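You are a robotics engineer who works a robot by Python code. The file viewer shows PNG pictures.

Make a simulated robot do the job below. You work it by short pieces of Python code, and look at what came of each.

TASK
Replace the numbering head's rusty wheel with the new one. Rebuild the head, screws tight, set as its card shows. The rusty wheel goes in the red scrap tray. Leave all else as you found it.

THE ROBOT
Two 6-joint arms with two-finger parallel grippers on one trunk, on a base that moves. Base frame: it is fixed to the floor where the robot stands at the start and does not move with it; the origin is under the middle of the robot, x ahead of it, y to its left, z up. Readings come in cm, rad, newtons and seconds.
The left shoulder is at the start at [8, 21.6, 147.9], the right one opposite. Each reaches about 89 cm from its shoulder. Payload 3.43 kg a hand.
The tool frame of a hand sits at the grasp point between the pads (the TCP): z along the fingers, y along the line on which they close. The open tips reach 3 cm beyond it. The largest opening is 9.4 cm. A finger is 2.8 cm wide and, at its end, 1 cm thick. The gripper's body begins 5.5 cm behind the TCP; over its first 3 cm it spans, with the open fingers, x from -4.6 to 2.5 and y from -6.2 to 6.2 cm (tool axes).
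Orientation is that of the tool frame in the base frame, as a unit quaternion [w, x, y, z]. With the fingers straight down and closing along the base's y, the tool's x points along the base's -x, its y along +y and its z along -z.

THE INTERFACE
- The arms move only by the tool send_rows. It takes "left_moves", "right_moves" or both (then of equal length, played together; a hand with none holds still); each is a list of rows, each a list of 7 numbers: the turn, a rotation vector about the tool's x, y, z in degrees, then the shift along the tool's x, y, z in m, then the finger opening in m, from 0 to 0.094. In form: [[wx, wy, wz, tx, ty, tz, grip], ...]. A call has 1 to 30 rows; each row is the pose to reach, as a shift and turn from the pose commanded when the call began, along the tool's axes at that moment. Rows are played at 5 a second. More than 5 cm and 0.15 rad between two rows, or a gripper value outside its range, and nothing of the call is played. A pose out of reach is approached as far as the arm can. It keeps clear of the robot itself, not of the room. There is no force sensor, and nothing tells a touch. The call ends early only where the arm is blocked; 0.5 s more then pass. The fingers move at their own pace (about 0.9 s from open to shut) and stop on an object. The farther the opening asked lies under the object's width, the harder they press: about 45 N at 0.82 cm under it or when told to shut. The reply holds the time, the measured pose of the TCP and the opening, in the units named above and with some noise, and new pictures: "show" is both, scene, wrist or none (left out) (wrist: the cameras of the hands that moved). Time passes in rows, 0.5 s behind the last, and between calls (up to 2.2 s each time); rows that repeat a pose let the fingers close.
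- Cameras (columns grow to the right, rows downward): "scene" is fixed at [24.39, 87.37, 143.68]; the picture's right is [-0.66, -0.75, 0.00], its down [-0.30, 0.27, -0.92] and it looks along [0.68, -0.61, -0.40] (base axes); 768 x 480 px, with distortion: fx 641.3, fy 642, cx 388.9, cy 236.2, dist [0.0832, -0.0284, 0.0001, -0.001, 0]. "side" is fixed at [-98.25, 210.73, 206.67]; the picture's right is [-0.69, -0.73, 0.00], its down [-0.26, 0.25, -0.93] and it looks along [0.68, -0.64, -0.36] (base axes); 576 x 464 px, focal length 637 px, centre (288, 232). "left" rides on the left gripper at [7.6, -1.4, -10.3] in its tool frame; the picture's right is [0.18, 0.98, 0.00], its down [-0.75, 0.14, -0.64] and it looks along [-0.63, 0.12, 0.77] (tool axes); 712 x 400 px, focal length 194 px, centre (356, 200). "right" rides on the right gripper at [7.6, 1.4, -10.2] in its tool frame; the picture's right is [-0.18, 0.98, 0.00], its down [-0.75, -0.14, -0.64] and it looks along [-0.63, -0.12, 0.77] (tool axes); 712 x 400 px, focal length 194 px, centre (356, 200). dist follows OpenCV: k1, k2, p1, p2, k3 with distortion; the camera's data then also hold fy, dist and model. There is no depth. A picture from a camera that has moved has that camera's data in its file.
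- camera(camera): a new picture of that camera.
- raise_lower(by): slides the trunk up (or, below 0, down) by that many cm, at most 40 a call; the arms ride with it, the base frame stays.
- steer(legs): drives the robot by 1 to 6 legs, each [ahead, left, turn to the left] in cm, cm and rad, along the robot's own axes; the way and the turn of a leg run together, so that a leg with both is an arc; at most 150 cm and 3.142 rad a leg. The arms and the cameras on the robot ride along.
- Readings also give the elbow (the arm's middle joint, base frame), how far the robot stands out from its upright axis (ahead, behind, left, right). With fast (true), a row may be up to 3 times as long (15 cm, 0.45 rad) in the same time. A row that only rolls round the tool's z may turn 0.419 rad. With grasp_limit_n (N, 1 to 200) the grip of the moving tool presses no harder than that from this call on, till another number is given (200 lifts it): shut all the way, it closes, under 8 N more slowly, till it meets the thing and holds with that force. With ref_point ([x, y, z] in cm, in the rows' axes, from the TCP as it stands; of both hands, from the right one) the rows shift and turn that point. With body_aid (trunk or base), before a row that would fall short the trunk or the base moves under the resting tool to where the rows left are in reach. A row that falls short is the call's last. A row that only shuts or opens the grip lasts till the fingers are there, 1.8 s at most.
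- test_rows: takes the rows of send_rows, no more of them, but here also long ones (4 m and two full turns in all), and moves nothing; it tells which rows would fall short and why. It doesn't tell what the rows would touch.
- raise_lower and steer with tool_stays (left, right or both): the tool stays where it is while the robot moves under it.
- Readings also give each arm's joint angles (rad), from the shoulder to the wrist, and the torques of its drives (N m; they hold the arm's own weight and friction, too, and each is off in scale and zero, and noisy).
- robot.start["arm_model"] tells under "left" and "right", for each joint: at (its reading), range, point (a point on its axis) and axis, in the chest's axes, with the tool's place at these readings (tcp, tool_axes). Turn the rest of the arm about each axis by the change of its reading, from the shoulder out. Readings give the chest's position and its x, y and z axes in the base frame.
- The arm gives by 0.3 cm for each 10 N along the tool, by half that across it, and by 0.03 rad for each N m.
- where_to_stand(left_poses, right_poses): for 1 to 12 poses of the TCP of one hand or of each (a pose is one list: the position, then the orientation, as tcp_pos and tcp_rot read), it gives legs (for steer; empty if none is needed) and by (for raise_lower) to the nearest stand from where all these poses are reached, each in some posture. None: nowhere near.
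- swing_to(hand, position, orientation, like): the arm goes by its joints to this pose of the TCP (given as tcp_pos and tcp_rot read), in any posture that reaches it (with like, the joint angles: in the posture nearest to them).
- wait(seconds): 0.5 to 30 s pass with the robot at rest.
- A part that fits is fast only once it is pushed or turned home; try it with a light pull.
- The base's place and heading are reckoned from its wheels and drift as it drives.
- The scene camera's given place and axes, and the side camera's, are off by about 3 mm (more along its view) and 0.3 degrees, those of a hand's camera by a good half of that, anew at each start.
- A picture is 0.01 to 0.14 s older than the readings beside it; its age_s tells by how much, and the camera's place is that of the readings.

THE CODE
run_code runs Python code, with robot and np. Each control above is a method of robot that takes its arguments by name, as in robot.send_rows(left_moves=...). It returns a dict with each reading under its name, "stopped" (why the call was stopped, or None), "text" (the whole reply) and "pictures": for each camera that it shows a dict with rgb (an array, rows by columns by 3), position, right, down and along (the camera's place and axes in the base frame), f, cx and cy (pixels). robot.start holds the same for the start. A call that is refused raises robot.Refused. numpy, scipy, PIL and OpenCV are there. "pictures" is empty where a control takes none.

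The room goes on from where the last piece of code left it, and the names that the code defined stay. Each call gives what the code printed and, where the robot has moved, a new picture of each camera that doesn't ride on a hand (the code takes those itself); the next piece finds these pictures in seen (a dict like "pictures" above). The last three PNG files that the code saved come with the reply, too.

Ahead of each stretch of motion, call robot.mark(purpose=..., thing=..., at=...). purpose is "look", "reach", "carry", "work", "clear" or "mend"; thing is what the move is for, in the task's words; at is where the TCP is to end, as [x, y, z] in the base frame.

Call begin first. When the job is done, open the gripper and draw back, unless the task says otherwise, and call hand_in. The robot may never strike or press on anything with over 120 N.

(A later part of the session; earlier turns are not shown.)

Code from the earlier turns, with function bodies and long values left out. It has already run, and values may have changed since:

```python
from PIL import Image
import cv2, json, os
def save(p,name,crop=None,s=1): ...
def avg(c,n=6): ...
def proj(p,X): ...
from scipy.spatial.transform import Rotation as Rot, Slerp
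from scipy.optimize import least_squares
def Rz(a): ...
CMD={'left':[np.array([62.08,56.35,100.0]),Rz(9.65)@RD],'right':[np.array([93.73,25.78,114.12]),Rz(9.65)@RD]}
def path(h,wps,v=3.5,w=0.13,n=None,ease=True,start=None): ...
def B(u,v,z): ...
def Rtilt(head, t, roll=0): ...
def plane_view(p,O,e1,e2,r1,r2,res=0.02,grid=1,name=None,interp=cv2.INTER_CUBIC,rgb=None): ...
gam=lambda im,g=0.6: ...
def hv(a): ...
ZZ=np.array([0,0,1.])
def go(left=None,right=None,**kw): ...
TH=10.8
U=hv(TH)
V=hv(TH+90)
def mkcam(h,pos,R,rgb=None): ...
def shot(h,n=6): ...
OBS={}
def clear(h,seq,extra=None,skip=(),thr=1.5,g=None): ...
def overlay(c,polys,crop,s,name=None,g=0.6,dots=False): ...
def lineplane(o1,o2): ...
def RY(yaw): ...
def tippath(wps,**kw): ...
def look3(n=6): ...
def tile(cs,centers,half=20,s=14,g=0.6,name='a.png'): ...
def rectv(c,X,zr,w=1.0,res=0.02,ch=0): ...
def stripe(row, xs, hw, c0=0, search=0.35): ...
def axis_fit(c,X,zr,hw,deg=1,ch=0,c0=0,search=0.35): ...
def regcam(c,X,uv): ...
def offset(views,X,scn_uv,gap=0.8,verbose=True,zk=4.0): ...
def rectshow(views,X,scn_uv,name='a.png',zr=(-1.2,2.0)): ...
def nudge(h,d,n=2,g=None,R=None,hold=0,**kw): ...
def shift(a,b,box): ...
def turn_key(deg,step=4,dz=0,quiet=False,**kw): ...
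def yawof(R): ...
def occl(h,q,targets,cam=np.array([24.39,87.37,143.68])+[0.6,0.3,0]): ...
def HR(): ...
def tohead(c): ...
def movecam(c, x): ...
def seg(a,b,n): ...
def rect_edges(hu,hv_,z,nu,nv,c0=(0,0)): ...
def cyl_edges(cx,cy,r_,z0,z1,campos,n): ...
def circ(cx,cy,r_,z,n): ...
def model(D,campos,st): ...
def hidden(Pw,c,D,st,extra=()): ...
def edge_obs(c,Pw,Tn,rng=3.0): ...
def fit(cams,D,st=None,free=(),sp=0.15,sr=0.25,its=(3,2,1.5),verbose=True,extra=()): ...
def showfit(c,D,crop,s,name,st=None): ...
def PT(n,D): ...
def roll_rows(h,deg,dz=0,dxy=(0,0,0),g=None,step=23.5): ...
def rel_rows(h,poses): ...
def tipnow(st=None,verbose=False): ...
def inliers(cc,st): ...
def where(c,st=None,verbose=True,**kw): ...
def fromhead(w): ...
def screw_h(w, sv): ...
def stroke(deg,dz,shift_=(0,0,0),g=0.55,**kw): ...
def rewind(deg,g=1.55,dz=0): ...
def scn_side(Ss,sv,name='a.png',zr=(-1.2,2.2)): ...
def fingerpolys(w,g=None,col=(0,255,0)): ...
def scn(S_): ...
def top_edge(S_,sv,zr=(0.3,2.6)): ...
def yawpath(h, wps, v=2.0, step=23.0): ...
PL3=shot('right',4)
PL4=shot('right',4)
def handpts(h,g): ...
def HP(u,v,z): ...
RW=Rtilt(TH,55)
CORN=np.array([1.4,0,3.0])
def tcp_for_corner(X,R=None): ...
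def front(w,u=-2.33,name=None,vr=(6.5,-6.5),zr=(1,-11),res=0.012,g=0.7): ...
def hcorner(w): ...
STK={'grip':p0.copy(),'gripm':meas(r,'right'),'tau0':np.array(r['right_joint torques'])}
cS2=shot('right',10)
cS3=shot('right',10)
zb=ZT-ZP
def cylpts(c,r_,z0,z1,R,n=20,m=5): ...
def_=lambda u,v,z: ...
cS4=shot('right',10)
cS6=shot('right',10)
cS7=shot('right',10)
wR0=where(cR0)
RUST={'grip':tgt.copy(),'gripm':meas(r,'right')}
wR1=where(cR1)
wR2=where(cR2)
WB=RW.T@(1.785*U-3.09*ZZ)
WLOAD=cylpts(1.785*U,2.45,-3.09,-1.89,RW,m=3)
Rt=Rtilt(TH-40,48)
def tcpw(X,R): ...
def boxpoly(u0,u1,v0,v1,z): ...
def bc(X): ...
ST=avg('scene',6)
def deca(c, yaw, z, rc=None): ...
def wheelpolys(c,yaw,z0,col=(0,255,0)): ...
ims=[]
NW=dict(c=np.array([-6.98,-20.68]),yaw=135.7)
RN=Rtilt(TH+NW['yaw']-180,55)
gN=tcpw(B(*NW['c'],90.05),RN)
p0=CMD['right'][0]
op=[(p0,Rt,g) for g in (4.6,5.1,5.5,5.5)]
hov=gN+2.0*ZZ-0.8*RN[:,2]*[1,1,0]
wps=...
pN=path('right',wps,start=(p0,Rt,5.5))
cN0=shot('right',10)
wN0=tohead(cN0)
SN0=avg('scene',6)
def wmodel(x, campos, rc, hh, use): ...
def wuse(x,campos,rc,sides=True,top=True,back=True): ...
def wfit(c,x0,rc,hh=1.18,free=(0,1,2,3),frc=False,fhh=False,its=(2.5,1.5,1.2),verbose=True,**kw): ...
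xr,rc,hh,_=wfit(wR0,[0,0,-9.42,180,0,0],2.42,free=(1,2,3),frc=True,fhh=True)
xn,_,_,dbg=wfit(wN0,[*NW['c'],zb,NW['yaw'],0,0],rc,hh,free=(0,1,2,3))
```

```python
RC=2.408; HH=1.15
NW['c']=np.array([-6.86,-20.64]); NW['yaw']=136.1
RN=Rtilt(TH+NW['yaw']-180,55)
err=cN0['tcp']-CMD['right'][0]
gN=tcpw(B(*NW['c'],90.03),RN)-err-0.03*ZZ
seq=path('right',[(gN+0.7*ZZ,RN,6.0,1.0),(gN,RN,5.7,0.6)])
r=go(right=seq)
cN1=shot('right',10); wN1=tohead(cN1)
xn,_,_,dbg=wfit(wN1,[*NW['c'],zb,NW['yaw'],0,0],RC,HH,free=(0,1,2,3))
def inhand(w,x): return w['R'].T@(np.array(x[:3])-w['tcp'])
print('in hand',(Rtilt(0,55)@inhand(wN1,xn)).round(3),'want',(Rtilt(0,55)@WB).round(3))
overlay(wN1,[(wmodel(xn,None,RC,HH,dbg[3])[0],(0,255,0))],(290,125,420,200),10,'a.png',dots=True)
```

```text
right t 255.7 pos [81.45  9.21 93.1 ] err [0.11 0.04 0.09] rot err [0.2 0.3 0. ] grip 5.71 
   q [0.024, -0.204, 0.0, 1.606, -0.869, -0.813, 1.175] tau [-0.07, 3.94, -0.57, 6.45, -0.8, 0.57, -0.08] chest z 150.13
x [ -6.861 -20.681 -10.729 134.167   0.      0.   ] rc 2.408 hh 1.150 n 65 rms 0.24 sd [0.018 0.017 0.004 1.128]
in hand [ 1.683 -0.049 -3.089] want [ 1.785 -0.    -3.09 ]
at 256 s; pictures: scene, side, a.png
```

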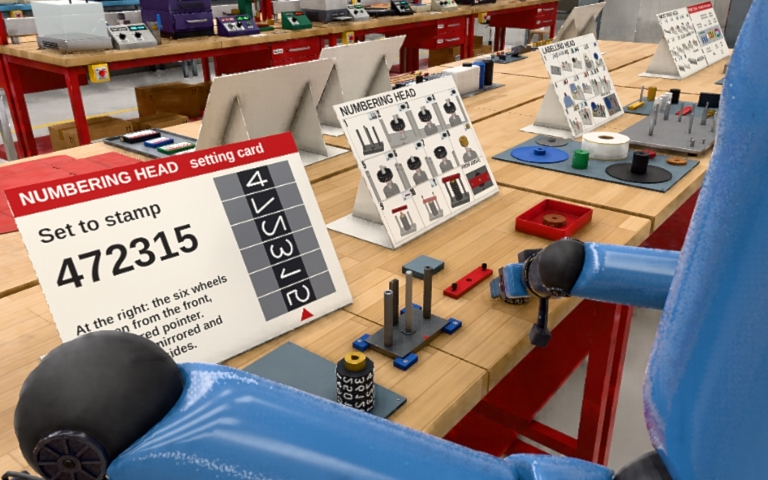

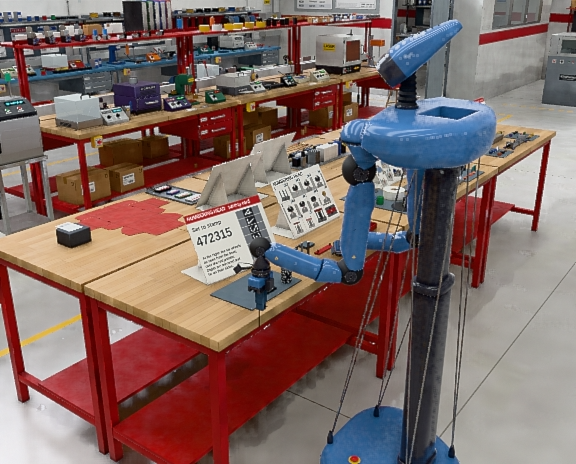

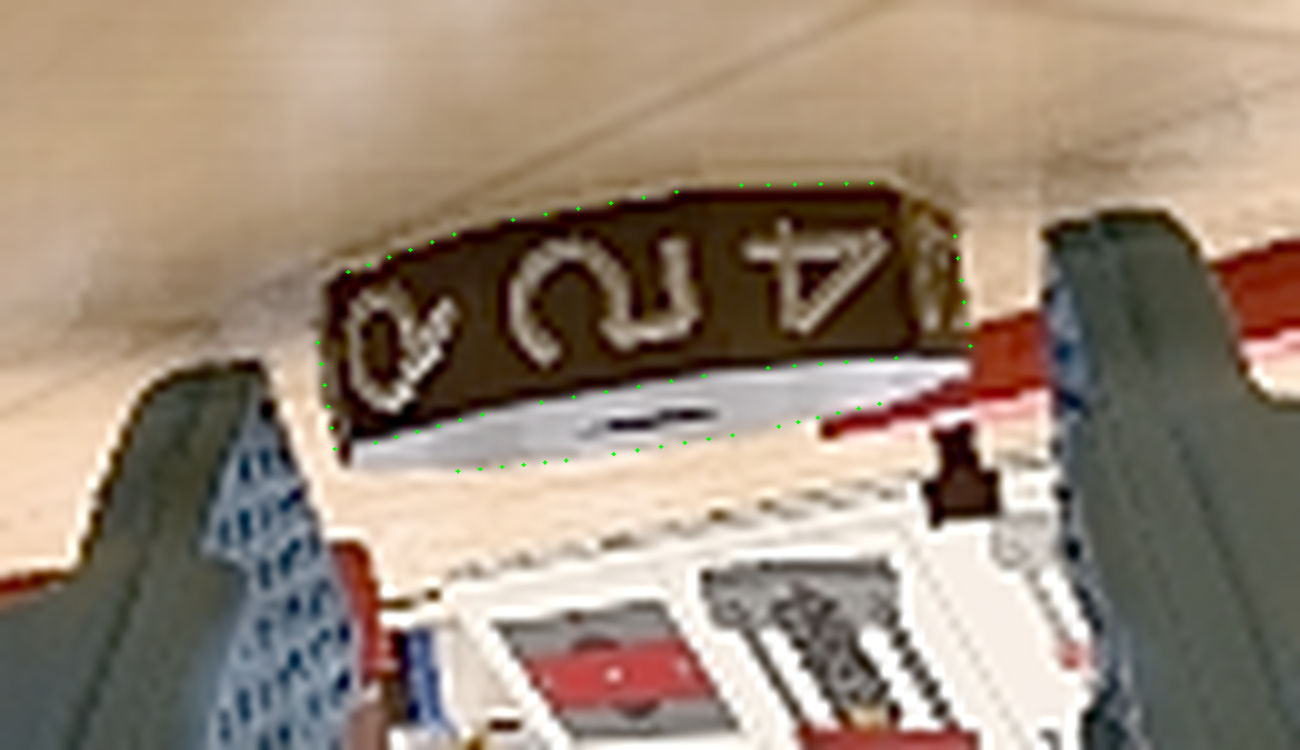

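```python
p0=CMD['right'][0]
r=go(right=[(p0,RN,g) for g in (5.2,4.8,4.4,3.9,3.9)])
WN=Rtilt(0,55).T@np.array([1.683,0,-3.089])
hovN=RUST['hover']+HR()@np.array([0.0,-0.1,0.0])
def tw(X,R): return X-R@WN
R1=Rtilt(TH-25,55); R2=Rtilt(TH-5,55)
wps=[(p0+1.2*ZZ,None,None,1.0),(tw(B(-6,-16,97),R1),R1,None,3.5),(tw(B(-2,-6.5,102.0),R2),R2,None,3.5),(hovN+0.5*ZZ-0.8*V,RW,None,2.5),(hovN,RW,None,0.8)]
pN=path('right',wps); OBS.pop('neww'); print(len(pN)); clear('right',pN,extra=WLOAD,g=4.9,thr=1.5)
robot.mark(purpose="carry",thing="new wheel",at=[float(x) for x in RUST['grip']])
r=go(right=pN)
cN2=shot('right',12); SN2=avg('scene',10); wN2=where(cN2)
xn,_,_,dbg=wfit(wN2,[*(wN2['tcp']+wN2['R']@WN),180,0,0],RC,HH,free=(0,1,2,3),sides=True)
xr,_,_,_=wfit(wR2,[*(wR2['tcp']+wR2['R']@WB),180,0,0],RC,HH,free=(0,1,2,3),sides=True)
print('in hand new',(Rtilt(0,55)@inhand(wN2,xn)).round(3),'rusty',(Rtilt(0,55)@inhand(wR2,xr)).round(3))
overlay(wN2,[(wmodel(xn,None,RC,HH,dbg[3])[0],(0,255,0))],(260,90,440,200),8,'a.png',dots=True); save(SN2,'b.png',crop=(370,230,460,310),s=10)
```

```text
right t 257.7 pos [81.43  9.19 93.08] err [0.09 0.02 0.07] rot err [0.2 0.3 0. ] grip 4.86 
   q [0.026, -0.204, 0.0, 1.604, -0.871, -0.812, 1.175] tau [0.24, 4.08, -0.92, 5.35, -0.62, 0.71, 0.04] chest z 150.14
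12
clearance right {('fing', 'bench'): (0.35, 0), ('fing', 'shaft'): (1.01, 8), ('cam', 'bench'): (0.74, 0), ('load', 'bench'): (0.12, 0), ('load', 'shaft'): (0.77, 9)}
right t 260.4 pos [ 84.16  29.5  104.44] err [ 0.01 -0.   -0.11] rot err [-0.2 -0.1  0.1] grip 4.86 
   q [-0.244, -0.162, 0.0, 1.927, -0.279, -0.84, 0.333] tau [1.03, 7.26, -0.51, 7.52, -0.38, 1.57, -0.04] chest z 150.14
inliers 118 of 199 corr [-0.17 -0.1   0.13] tcp [-1.726 -0.134  3.797]
x [-1.54000e-01 -9.30000e-02  7.24000e-01  1.76716e+02  0.00000e+00
  0.00000e+00] rc 2.408 hh 1.150 n 65 rms 0.38 sd [0.041 0.015 0.007 2.088]
x [7.00000e-02 1.63000e-01 9.97000e-01 1.80338e+02 0.00000e+00 0.00000e+00] rc 2.408 hh 1.150 n 71 rms 0.29 sd [0.029 0.009 0.005 1.226]
in hand new [ 1.581  0.056 -3.068] rusty [ 1.739  0.043 -3.048]
at 260 s; pictures: scene, side, a.png, b.png
```

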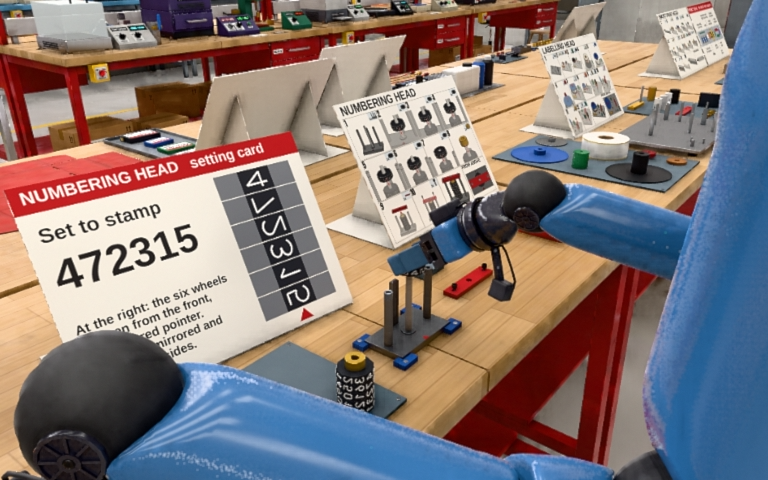

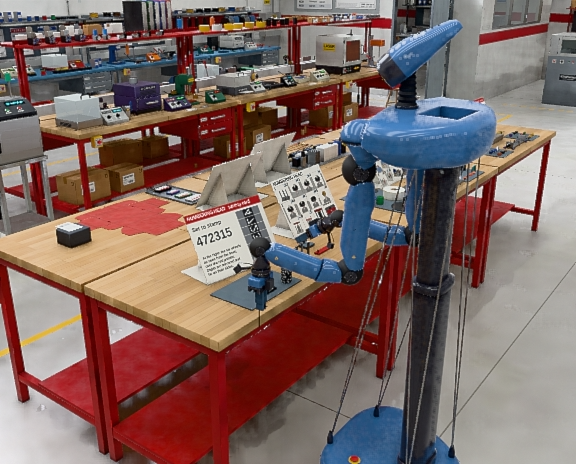

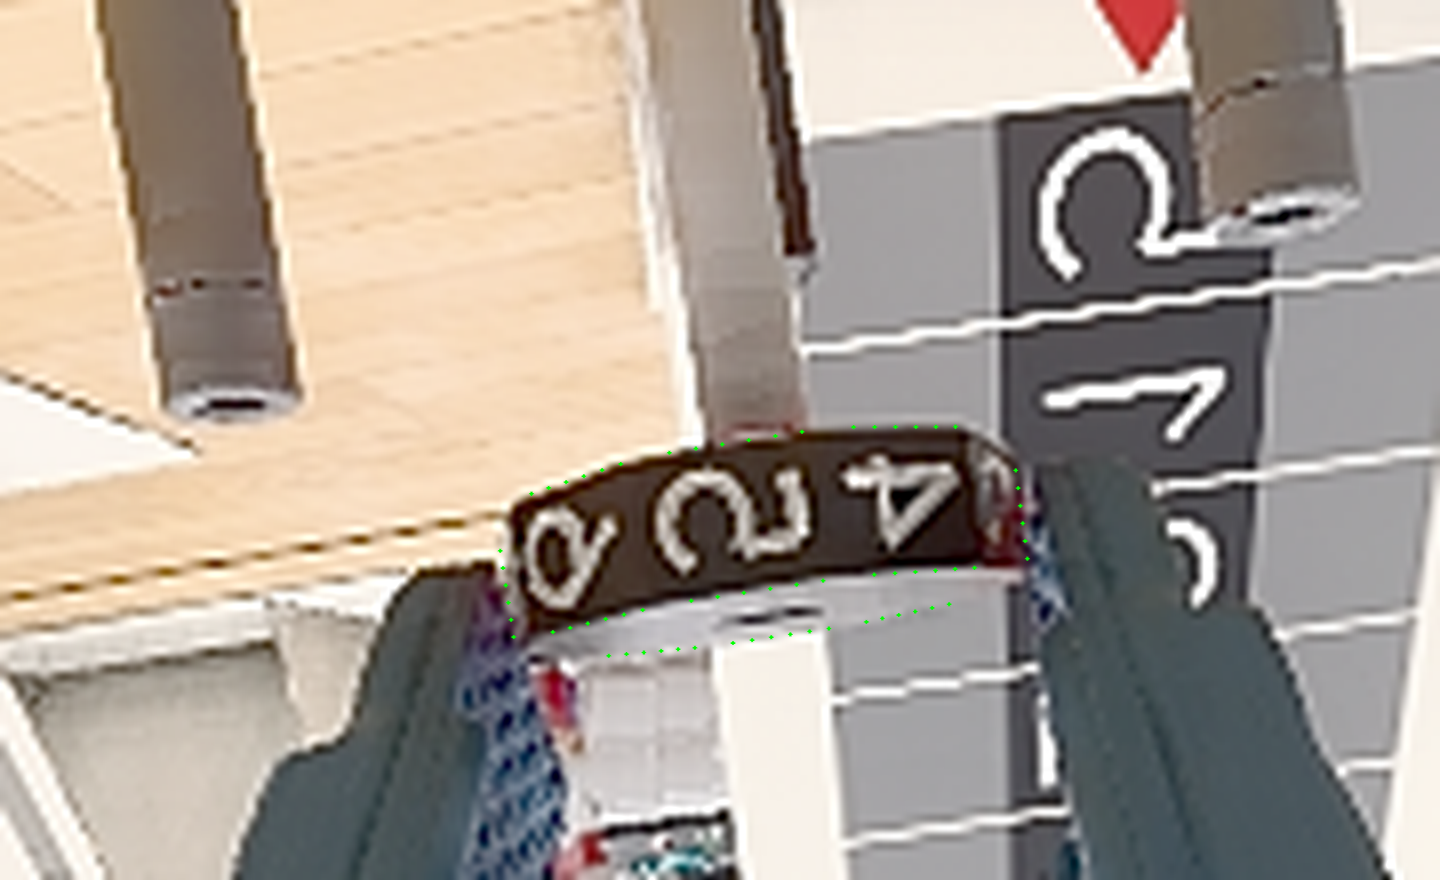

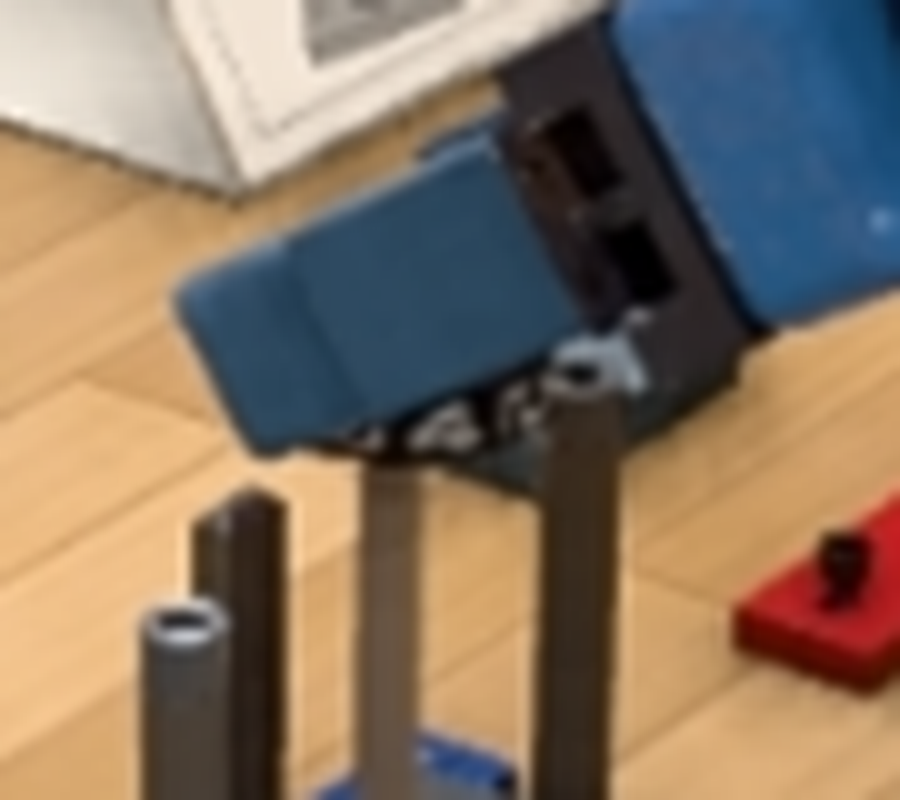

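```python
print(shift(cN1,cN2,(330,150,378,164)))
a=front(wN2,u=0,vr=(5.8,-5.8),zr=(2.6,-2.2),res=0.009); b=front(wN2,u=-2.36,vr=(5.8,-5.8),zr=(2.6,-0.2),res=0.009); c_=front(wR2,u=0,vr=(5.8,-5.8),zr=(2.6,-1.4),res=0.009)
Image.fromarray(np.vstack([a,b,c_])).save('a.png')
print(wN2['R'].round(3), np.degrees(np.arctan2(wN2['R'][1,2],wN2['R'][0,2])), np.degrees(np.arccos(-wN2['R'][2,2])))
```

```text
(array([1.27, 0.27], dtype=float32), 0.83)
[[-0.576 -0.004  0.817]
 [-0.008  1.    -0.001]
 [-0.817 -0.007 -0.576]] -0.049369307350548994 54.8224326755383
at 260 s; pictures: a.png
```

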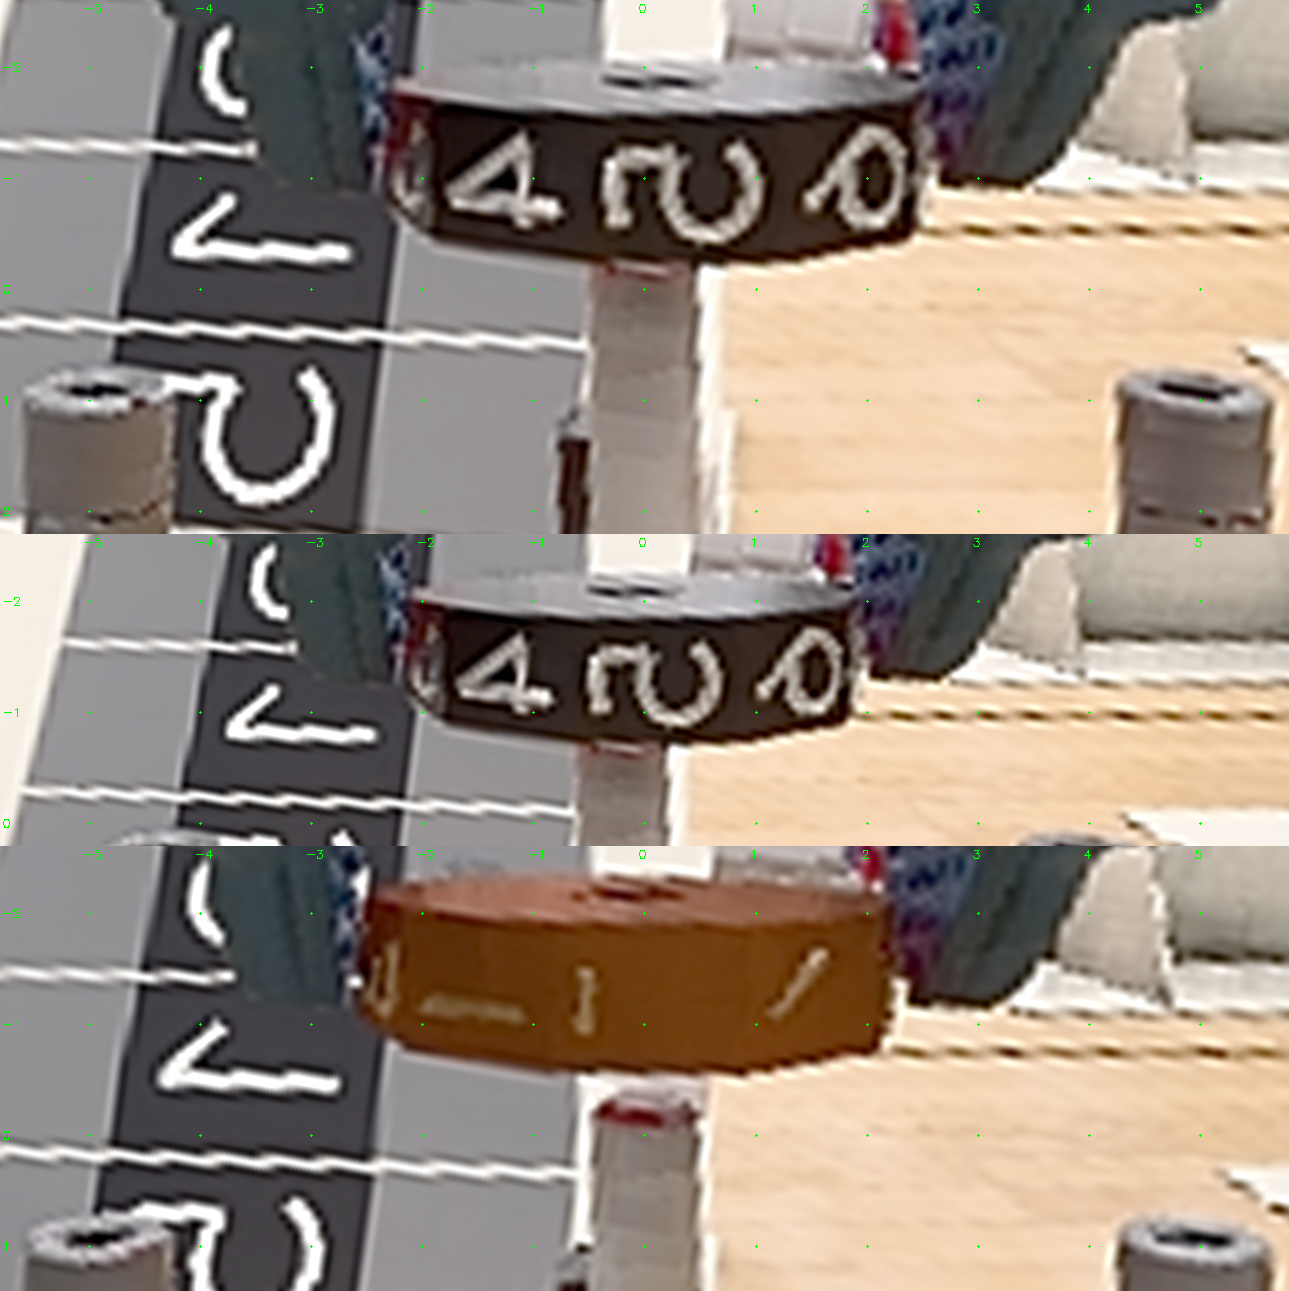

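```python
r=nudge('right',HR()@np.array([0.07,0.11,-0.22]),n=2)
def wheelnow(off=(1.66,0.02,-3.08)):
    c=shot('right',10); w=where(c,verbose=False); X=w['tcp']+w['R']@(Rtilt(0,55).T@np.array(off)); print('n',w['n'],'wheel bottom centre',X.round(3),'tilt %.2f'%np.degrees(np.arccos(-w['R'][2,2])),'roll %.2f'%np.degrees(w['R'][2,1])); return c,w,X
cN3,wN3,X=wheelnow()
front(wN3,u=0,vr=(5.8,-5.8),zr=(2.6,-2.2),res=0.009,name='a.png')
```

```text
right t 261.0 pos [ 84.22  29.61 104.24] err [ 0.02 -0.01 -0.09] rot err [-0.1  0.1  0.1] grip 4.86 
   q [-0.246, -0.162, 0.0, 1.918, -0.284, -0.833, 0.339] tau [-0.27, 6.93, -0.37, 6.65, -0.52, 1.57, 0.01] chest z 150.14
n 111.58823901033637 wheel bottom centre [-0.03  -0.062  0.503] tilt 54.64 roll -0.26
at 261 s; pictures: scene, side, a.png
```

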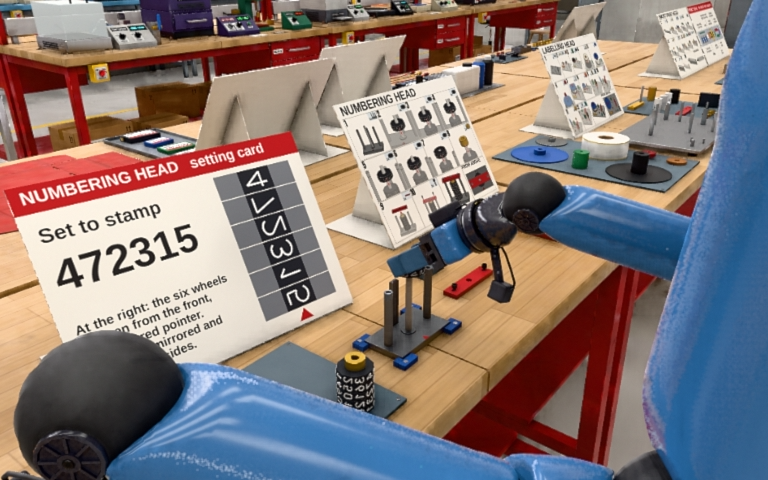

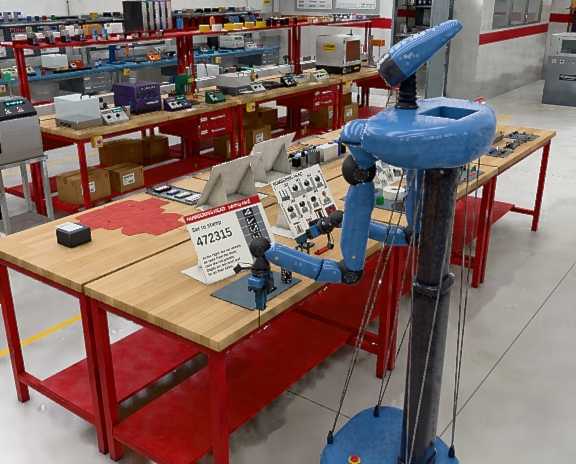

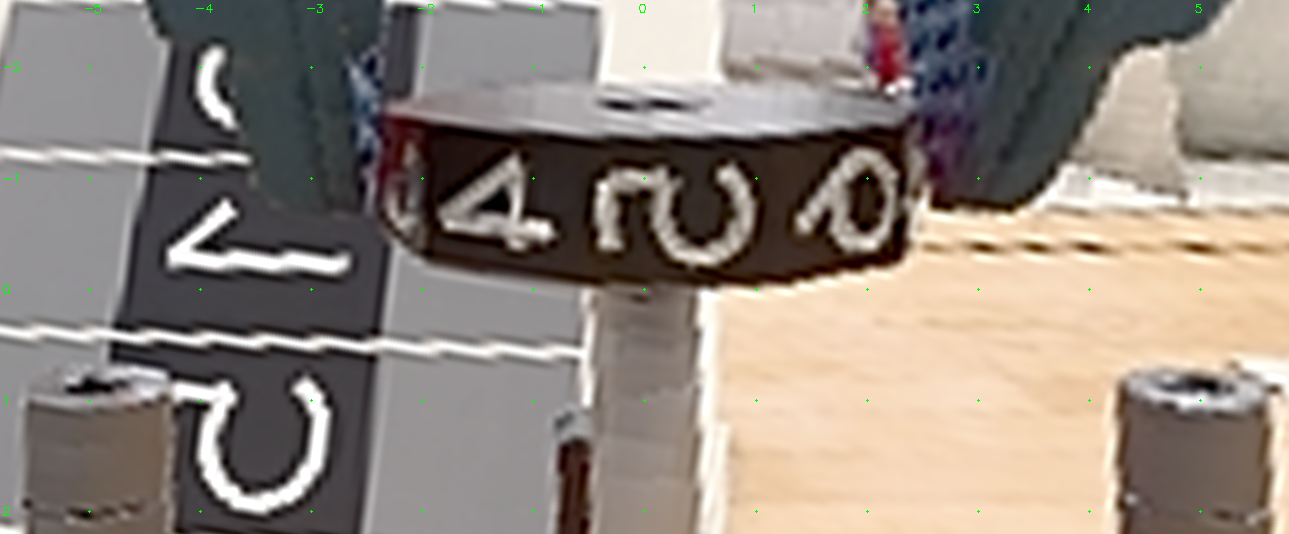

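```python
p0=CMD['right'][0]; d=HR()@np.array([0.03,0.04,0])
r=go(right=[(p0+d-z*ZZ,RW,3.9) for z in (0.1,0.25,0.4,0.55,0.7)])
cN4,wN4,X=wheelnow(); print(shift(cN3,cN4,(330,150,378,164)))
front(wN4,u=0,vr=(5.8,-5.8),zr=(2.6,-2.2),res=0.009,name='a.png')
```

```text
right t 262.4 pos [ 84.06  29.6  103.66] err [-0.16 -0.07  0.03] rot err [-0.2  0.2  0.1] grip 4.86 
   q [-0.248, -0.162, 0.0, 1.902, -0.29, -0.82, 0.347] tau [0.0, 7.0, -0.49, 8.36, -0.41, 1.69, -0.14] chest z 150.13
n 120.28987227188878 wheel bottom centre [-0.039  0.001 -0.097] tilt 54.52 roll -0.29
(array([-0.  , -0.11], dtype=float32), 0.99)
at 262 s; pictures: scene, side, a.png
```

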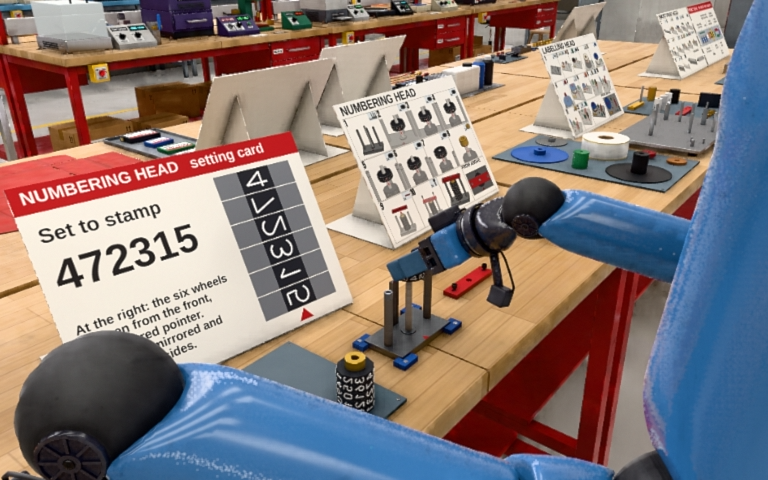

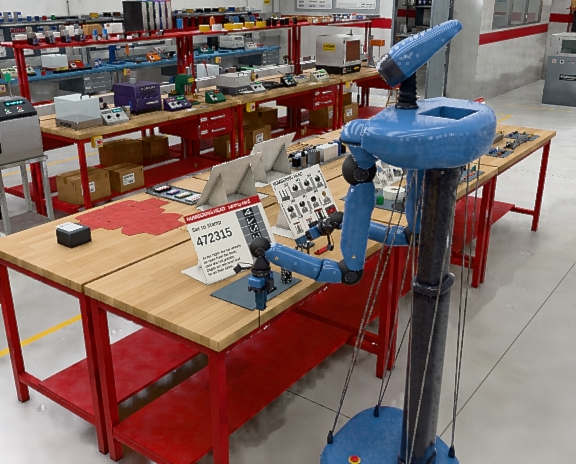

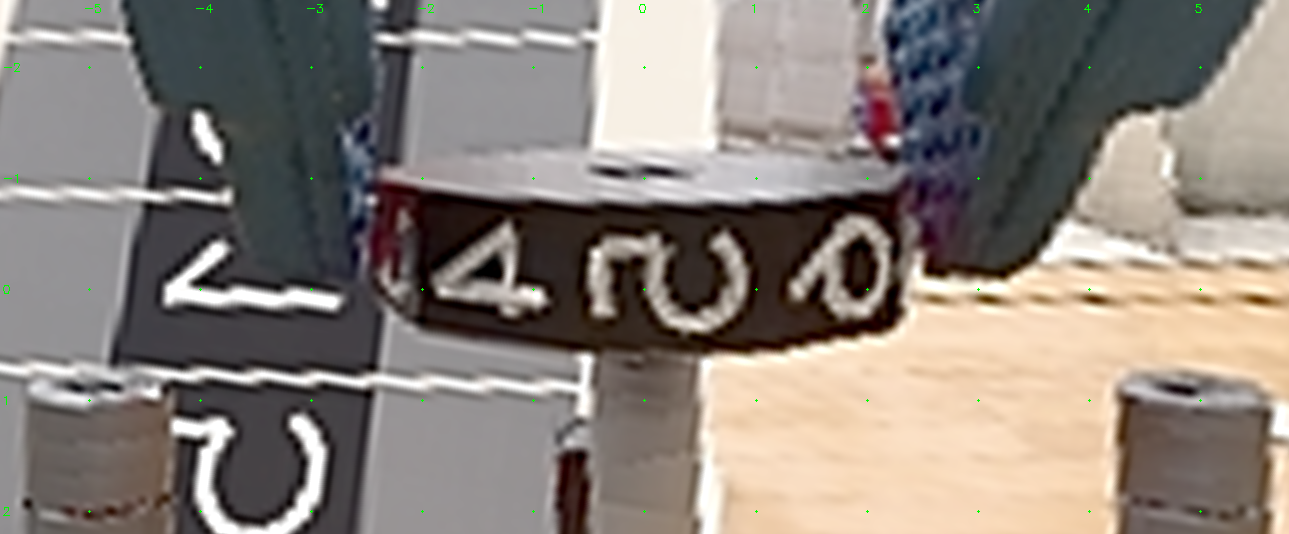

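```python
p0=CMD['right'][0]
r=go(right=path('right',[(p0-2.7*ZZ,None,None)],v=0.45))
cN5,wN5,X=wheelnow(); print(shift(cN3,cN5,(330,150,378,164)))
front(wN5,u=0,vr=(5.8,-5.8),zr=(1,-5),res=0.009,name='a.png')
```

```text
right t 264.3 pos [ 84.07  29.75 100.98] err [-0.15  0.08  0.05] rot err [-0.2  0.   0.1] grip 4.86 
   q [-0.25, -0.161, 0.0, 1.817, -0.318, -0.74, 0.386] tau [0.49, 7.86, -0.55, 7.39, -0.17, 1.79, -0.02] chest z 150.08
n 112.00564786549812 wheel bottom centre [-0.069  0.016 -2.757] tilt 54.82 roll -0.36
(array([-0.01,  0.12], dtype=float32), 0.98)
at 264 s; pictures: scene, side, a.png
```

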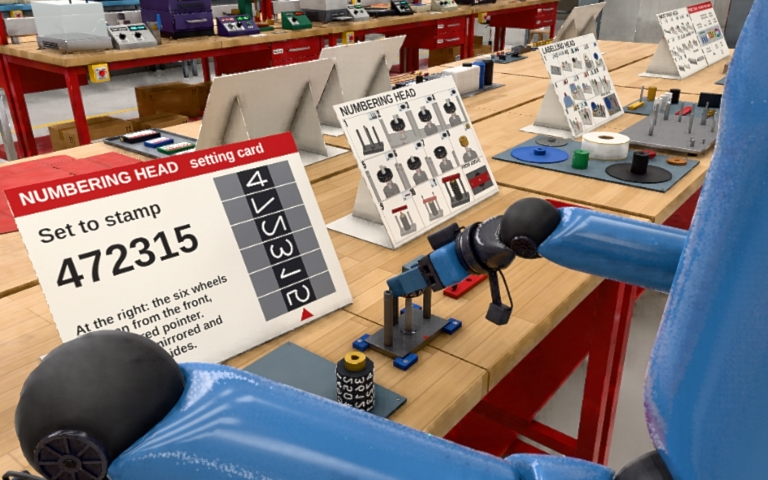

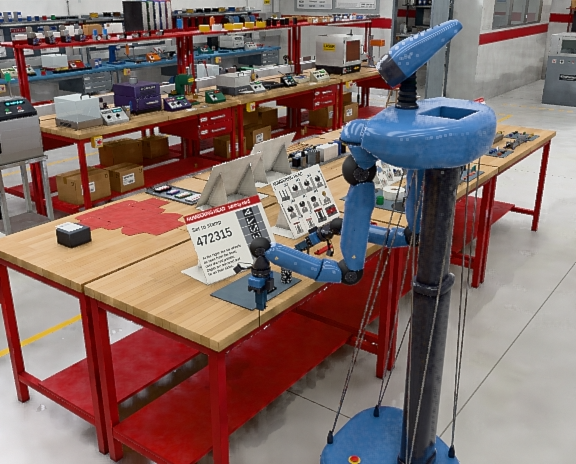

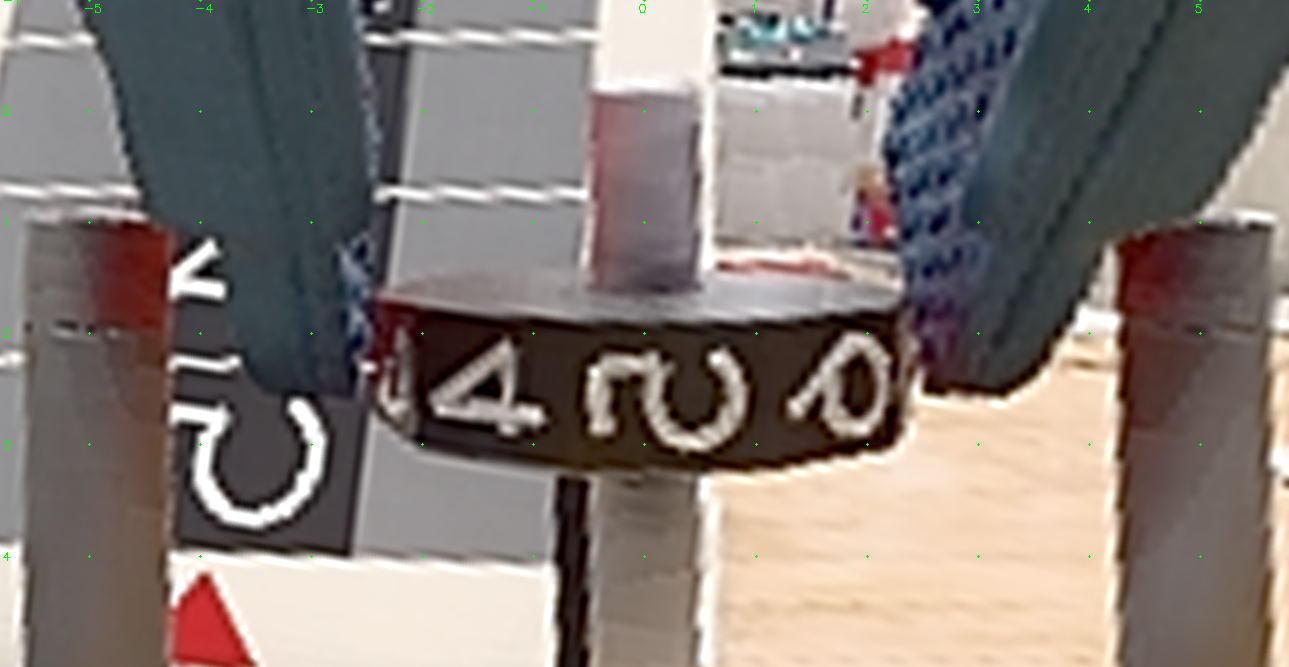

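```python
p0=CMD['right'][0]
r=go(right=path('right',[(p0-5.8*ZZ,None,None,1.3),(p0-6.7*ZZ,None,None,0.5)]))
cN6,wN6,X=wheelnow(); print(shift(cN3,cN6,(330,150,378,164)))
front(wN6,u=-2.33,vr=(5.8,-5.8),zr=(-6,-11),res=0.009,name='a.png')
```

```text
right t 266.1 pos [84.1  29.77 94.51] err [-0.12  0.1   0.28] rot err [-0.3 -0.2 -0.1] grip 4.86 
   q [-0.251, -0.138, 0.0, 1.585, -0.424, -0.541, 0.517] tau [-0.64, 6.16, -0.01, 4.63, -0.14, 1.13, 0.04] chest z 150.09
n 50.4317708215762 wheel bottom centre [ 0.029  0.015 -9.378] tilt 55.04 roll -0.31
(array([-0.02,  0.15], dtype=float32), 0.92)
at 266 s; pictures: scene, side, a.png
```

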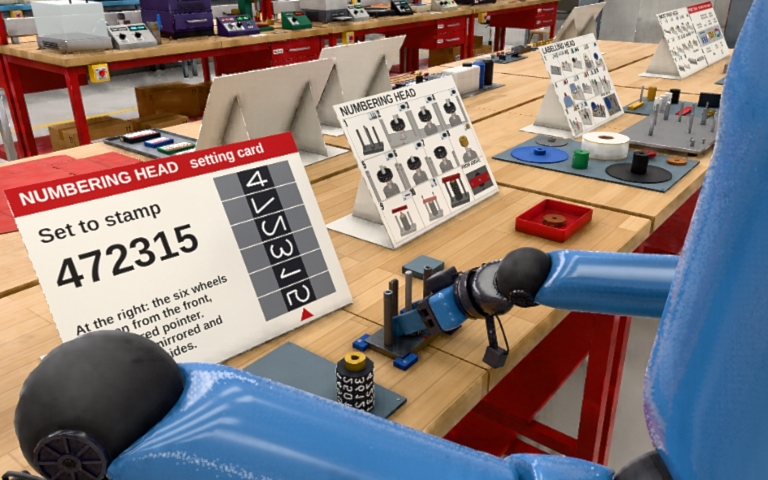

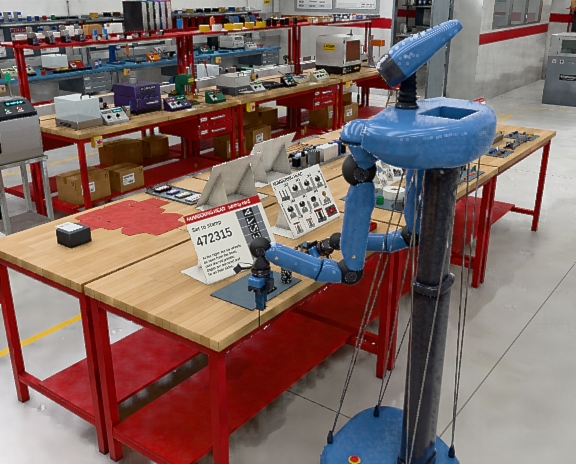

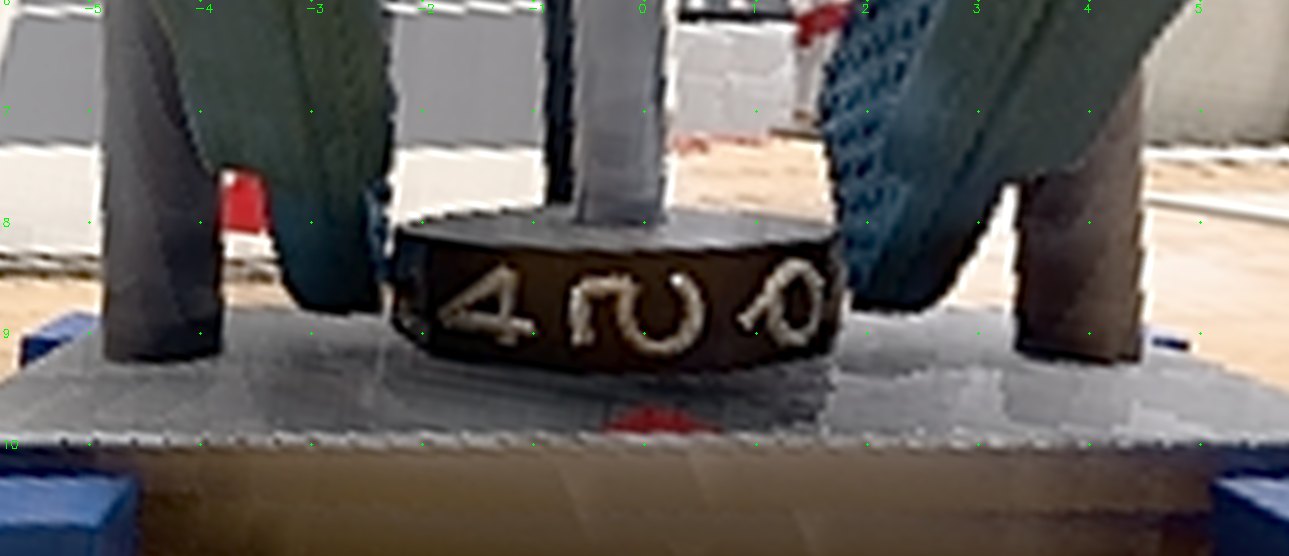

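```python
p0=CMD['right'][0]
robot.mark(purpose="clear",thing="new wheel",at=[float(x) for x in p0-5*U])
r=go(right=[(p0,RW,g) for g in (4.6,5.1,5.5,5.5)])
OBS['stack']=('cyl',(0,0),2.45,91,92.55)
ps=STK['set']+0.12*ZZ
wps=[(p0-1.0*U+0.25*ZZ,None,5.5,0.8),(p0-4.6*U+0.6*ZZ,None,5.6,2.0),(p0-7.5*U+4*V+0.8*ZZ,None,6.3,3.5),(ps-5.6*U-4.5*V+1.2*ZZ,None,6.3,3.5),(ps-4.4*U+0.5*ZZ,None,6.3,2.0),(ps-2.0*U+0.3*ZZ,None,6.3,1.2)]
pM=path('right',wps); print(len(pM)); clear('right',pM)
robot.mark(purpose="reach",thing="upper five wheels",at=[float(x) for x in ps])
r=go(right=pM)
cM0=shot('right',10); SM0=avg('scene',8)
save(cM0,'a.png',crop=(250,80,470,240),s=6); save(SM0,'b.png',crop=(300,250,500,420),s=6)
```

```text
right t 267.3 pos [84.01 29.79 94.28] err [-0.21  0.12  0.05] rot err [0.  0.1 0.1] grip 5.49 
   q [-0.248, -0.136, 0.0, 1.581, -0.415, -0.539, 0.511] tau [0.34, 5.88, 0.29, 6.85, -0.38, 1.1, 0.0] chest z 150.17
14
clearance right {('fing', 'bench'): (0.75, 13), ('fing', 'base'): (0.33, 0), ('fing', 'postL'): (0.14, 0), ('fing', 'postR'): (0.29, 0), ('fing', 'mat'): (0.25, 13), ('fing', 'stackM'): (0.6, 13), ('fing', 'stack'): (0.21, 0), ('cam', 'bench'): (1.08, 0)}
right t 270.6 pos [74.49 45.67 93.92] err [-0.    0.06  0.25] rot err [ 0.1  0.2 -0. ] grip 6.32 
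   q [-0.833, -0.031, 0.0, 1.463, -0.888, -0.901, 1.225] tau [0.77, 7.3, -0.2, 6.26, -0.79, 0.74, 0.05] chest z 150.17
at 271 s; pictures: scene, side, a.png, b.png
```

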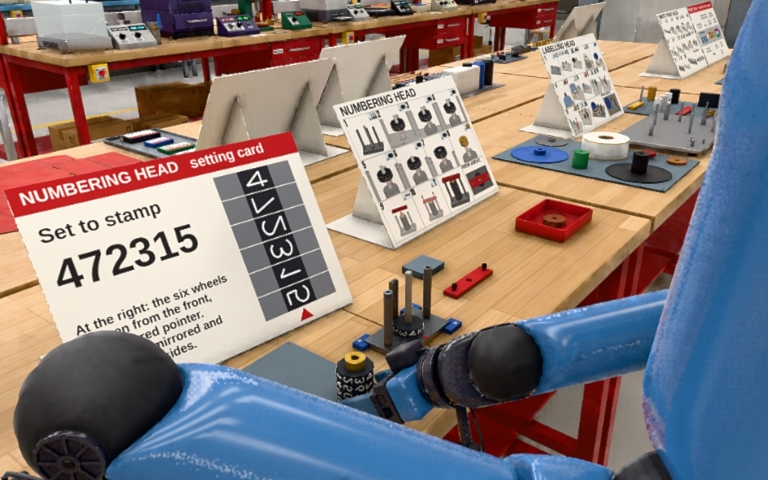

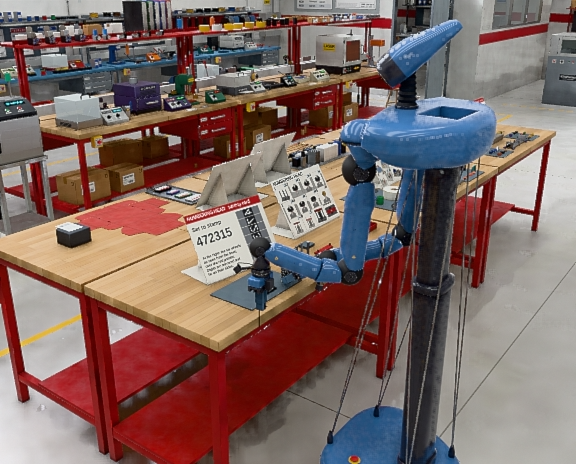

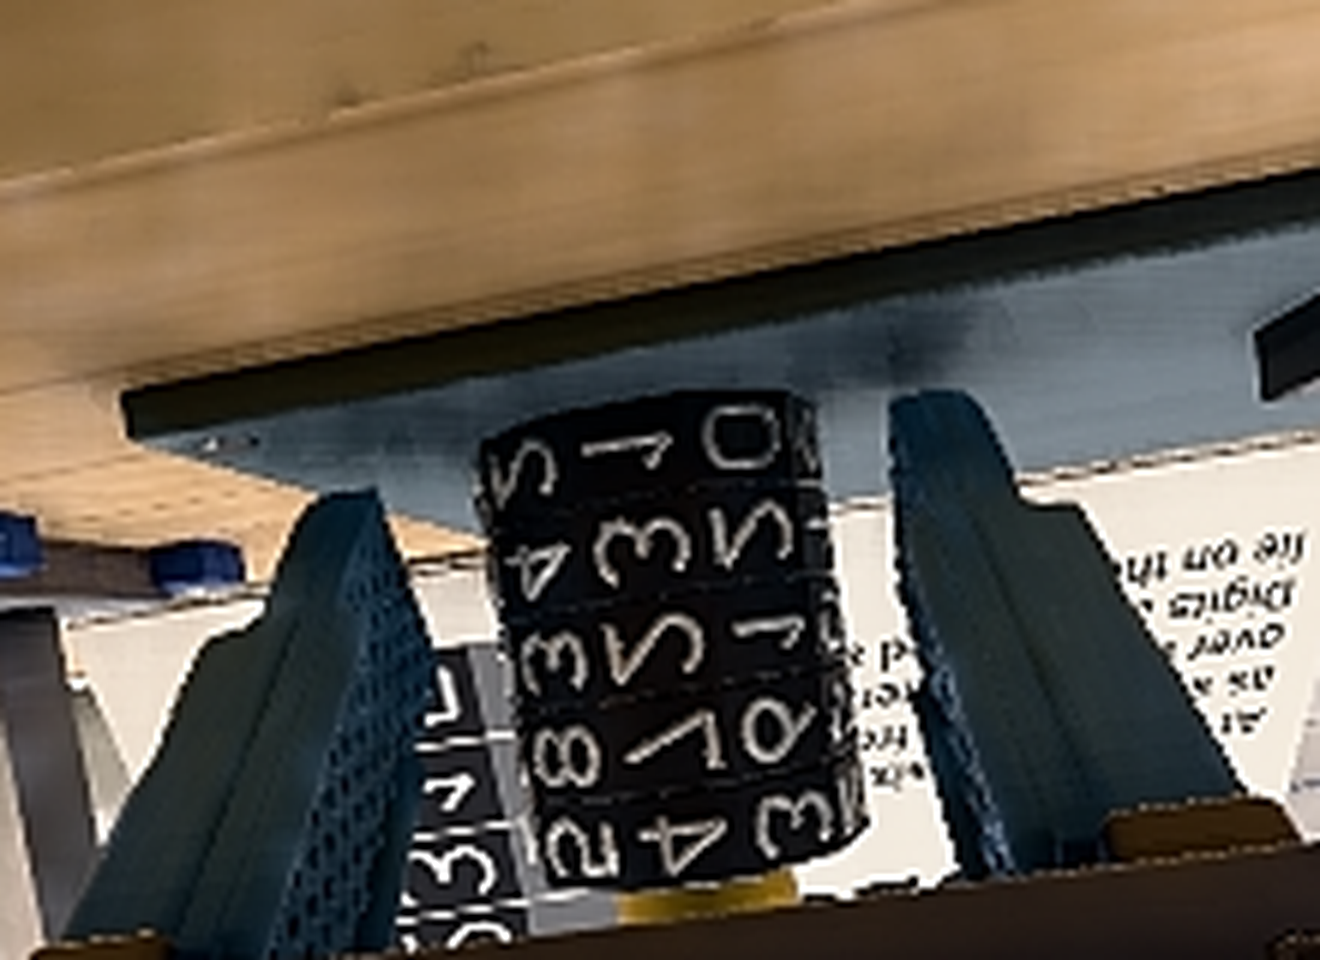

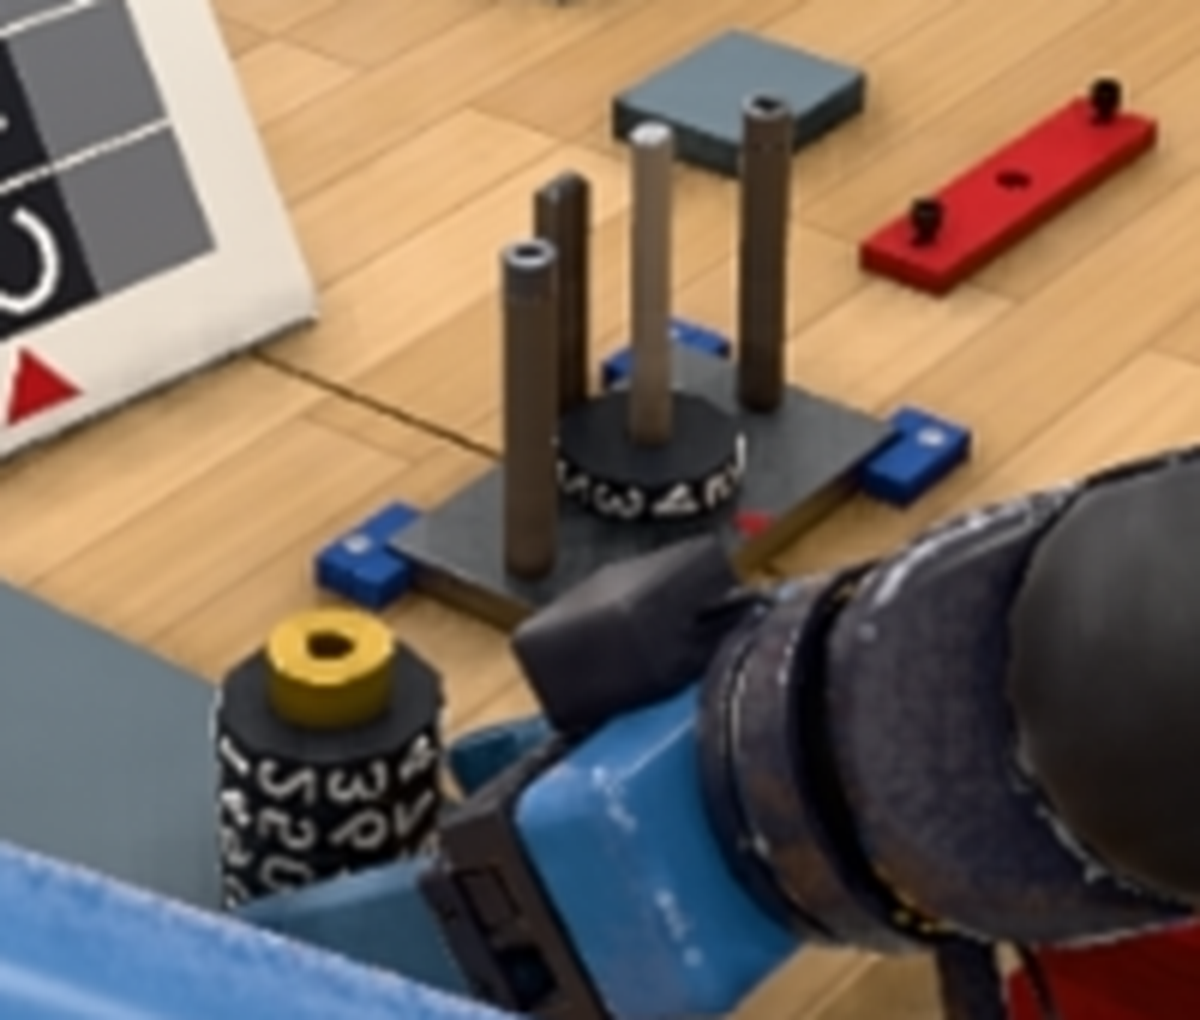

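```python
from scipy.optimize import minimize
R55=Rtilt(0,55)
def toolcam(c):  # camera in a level hand frame (origin TCP, axes as head frame at heading 0, tilt 55)
    d=mkcam('right',np.zeros(3),R55,c['rgb']); return d
S0=np.array([1.709,0.003,-3.03])  # bottom centre of wheel 2 in that frame in cS3
def facepts(k,faces=(-1,0,1)):
    P_=[]
    for f in faces:
        a=np.radians(180+36*f); n=np.array([np.cos(a),np.sin(a),0]); t=np.array([-n[1],n[0],0])
        for s in np.arange(-0.68,0.69,0.04):
            for z in np.arange(0.08,1.13,0.04): P_.append(n*RC*0.951+s*t+[0,0,1.2*k+z])
    return np.array(P_)
def samp(c,P_,sig=0.6):
    uv=proj(c,P_).astype(np.float32)[None]; g=cv2.GaussianBlur(c['rgb'].astype(np.float32).mean(2),(0,0),sig); return cv2.remap(g,uv[...,0],uv[...,1],cv2.INTER_CUBIC)[0]
def stackfit(c,ks=(0,1,2,3),x0=(0,0,0),rot=False,ref=None,yaw=False):
    P_=np.concatenate([facepts(k) for k in ks]); a=np.sqrt(np.maximum(samp(toolcam(ref or cS3),P_+S0),0)); a=(a-a.mean())/a.std(); tc=toolcam(c)
    def f(x):
        Q=P_@Rot.from_rotvec(np.radians(x[3:6])).as_matrix().T if rot else (P_@Rz(x[3]).T if yaw else P_)
        b=np.sqrt(np.maximum(samp(tc,Q+S0+x[:3]),0)); return 1-np.mean(a*(b-b.mean())/b.std())
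    n=6 if rot else 4 if yaw else 3; x=np.r_[x0,np.zeros(n-3)]
    for st in (0.15,0.05):
        s=minimize(f,x,method='Nelder-Mead',options=dict(initial_simplex=np.vstack([x,x+np.diag(([st]*3+[st*8]*3)[:n])]),xatol=2e-3,fatol=1e-6,maxfev=1500)); x=s.x
    return x.round(3),round(1-s.fun,3)
for nm,c,x0 in (('S2',cS2,(0,0,0)),('S4',cS4,(0,0,0)),('S6',cS6,(0,0,0)),('S7',cS7,(0,0,0)),('M0',cM0,(1.85,0.1,-0.4))):
    print(nm,stackfit(c,x0=x0),stackfit(c,x0=x0,rot=True))
```

```text
S2 (array([-0.003,  0.002,  0.002]), np.float64(0.958)) (array([-0.01 ,  0.004, -0.003,  0.01 ,  0.155,  0.04 ]), np.float64(0.958))
S4 (array([ 0.031, -0.001,  0.001]), np.float64(0.918)) (array([ 0.02 , -0.001, -0.002,  0.01 ,  0.106, -0.041]), np.float64(0.918))
S6 (array([ 0.031, -0.001,  0.003]), np.float64(0.86)) (array([0.018, 0.004, 0.   , 0.015, 0.105, 0.093]), np.float64(0.859))
S7 (array([ 0.046, -0.059,  0.063]), np.float64(0.792)) (array([ 0.005, -0.047,  0.039,  0.117,  0.756,  0.148]), np.float64(0.793))
M0 (array([ 1.905,  0.038, -0.368]), np.float64(0.767)) (array([ 1.876,  0.037, -0.398,  0.132,  0.863, -0.201]), np.float64(0.767))
at 271 s; pictures: none, as the robot has not moved
```

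```python
p0=CMD['right'][0]; tgt=p0+HR()@np.array([1.92,0.04,-0.34])
r=go(right=path('right',[(tgt,None,5.5)],v=0.9))
cM1=shot('right',10); print(stackfit(cM1),stackfit(cM1,rot=True))
```

```text
right t 271.7 pos [76.12 45.96 93.56] err [-0.25 -0.05  0.23] rot err [-0.   0.1 -0.1] grip 5.53 
   q [-0.798, 0.009, 0.0, 1.403, -0.888, -0.862, 1.215] tau [1.46, 8.21, -0.26, 5.26, -0.75, 0.45, 0.02] chest z 150.09
(array([ 0.209, -0.03 ,  0.068]), np.float64(0.821)) (array([ 0.204, -0.031,  0.064,  0.222,  0.112, -0.306]), np.float64(0.823))
at 272 s; pictures: scene, side
```

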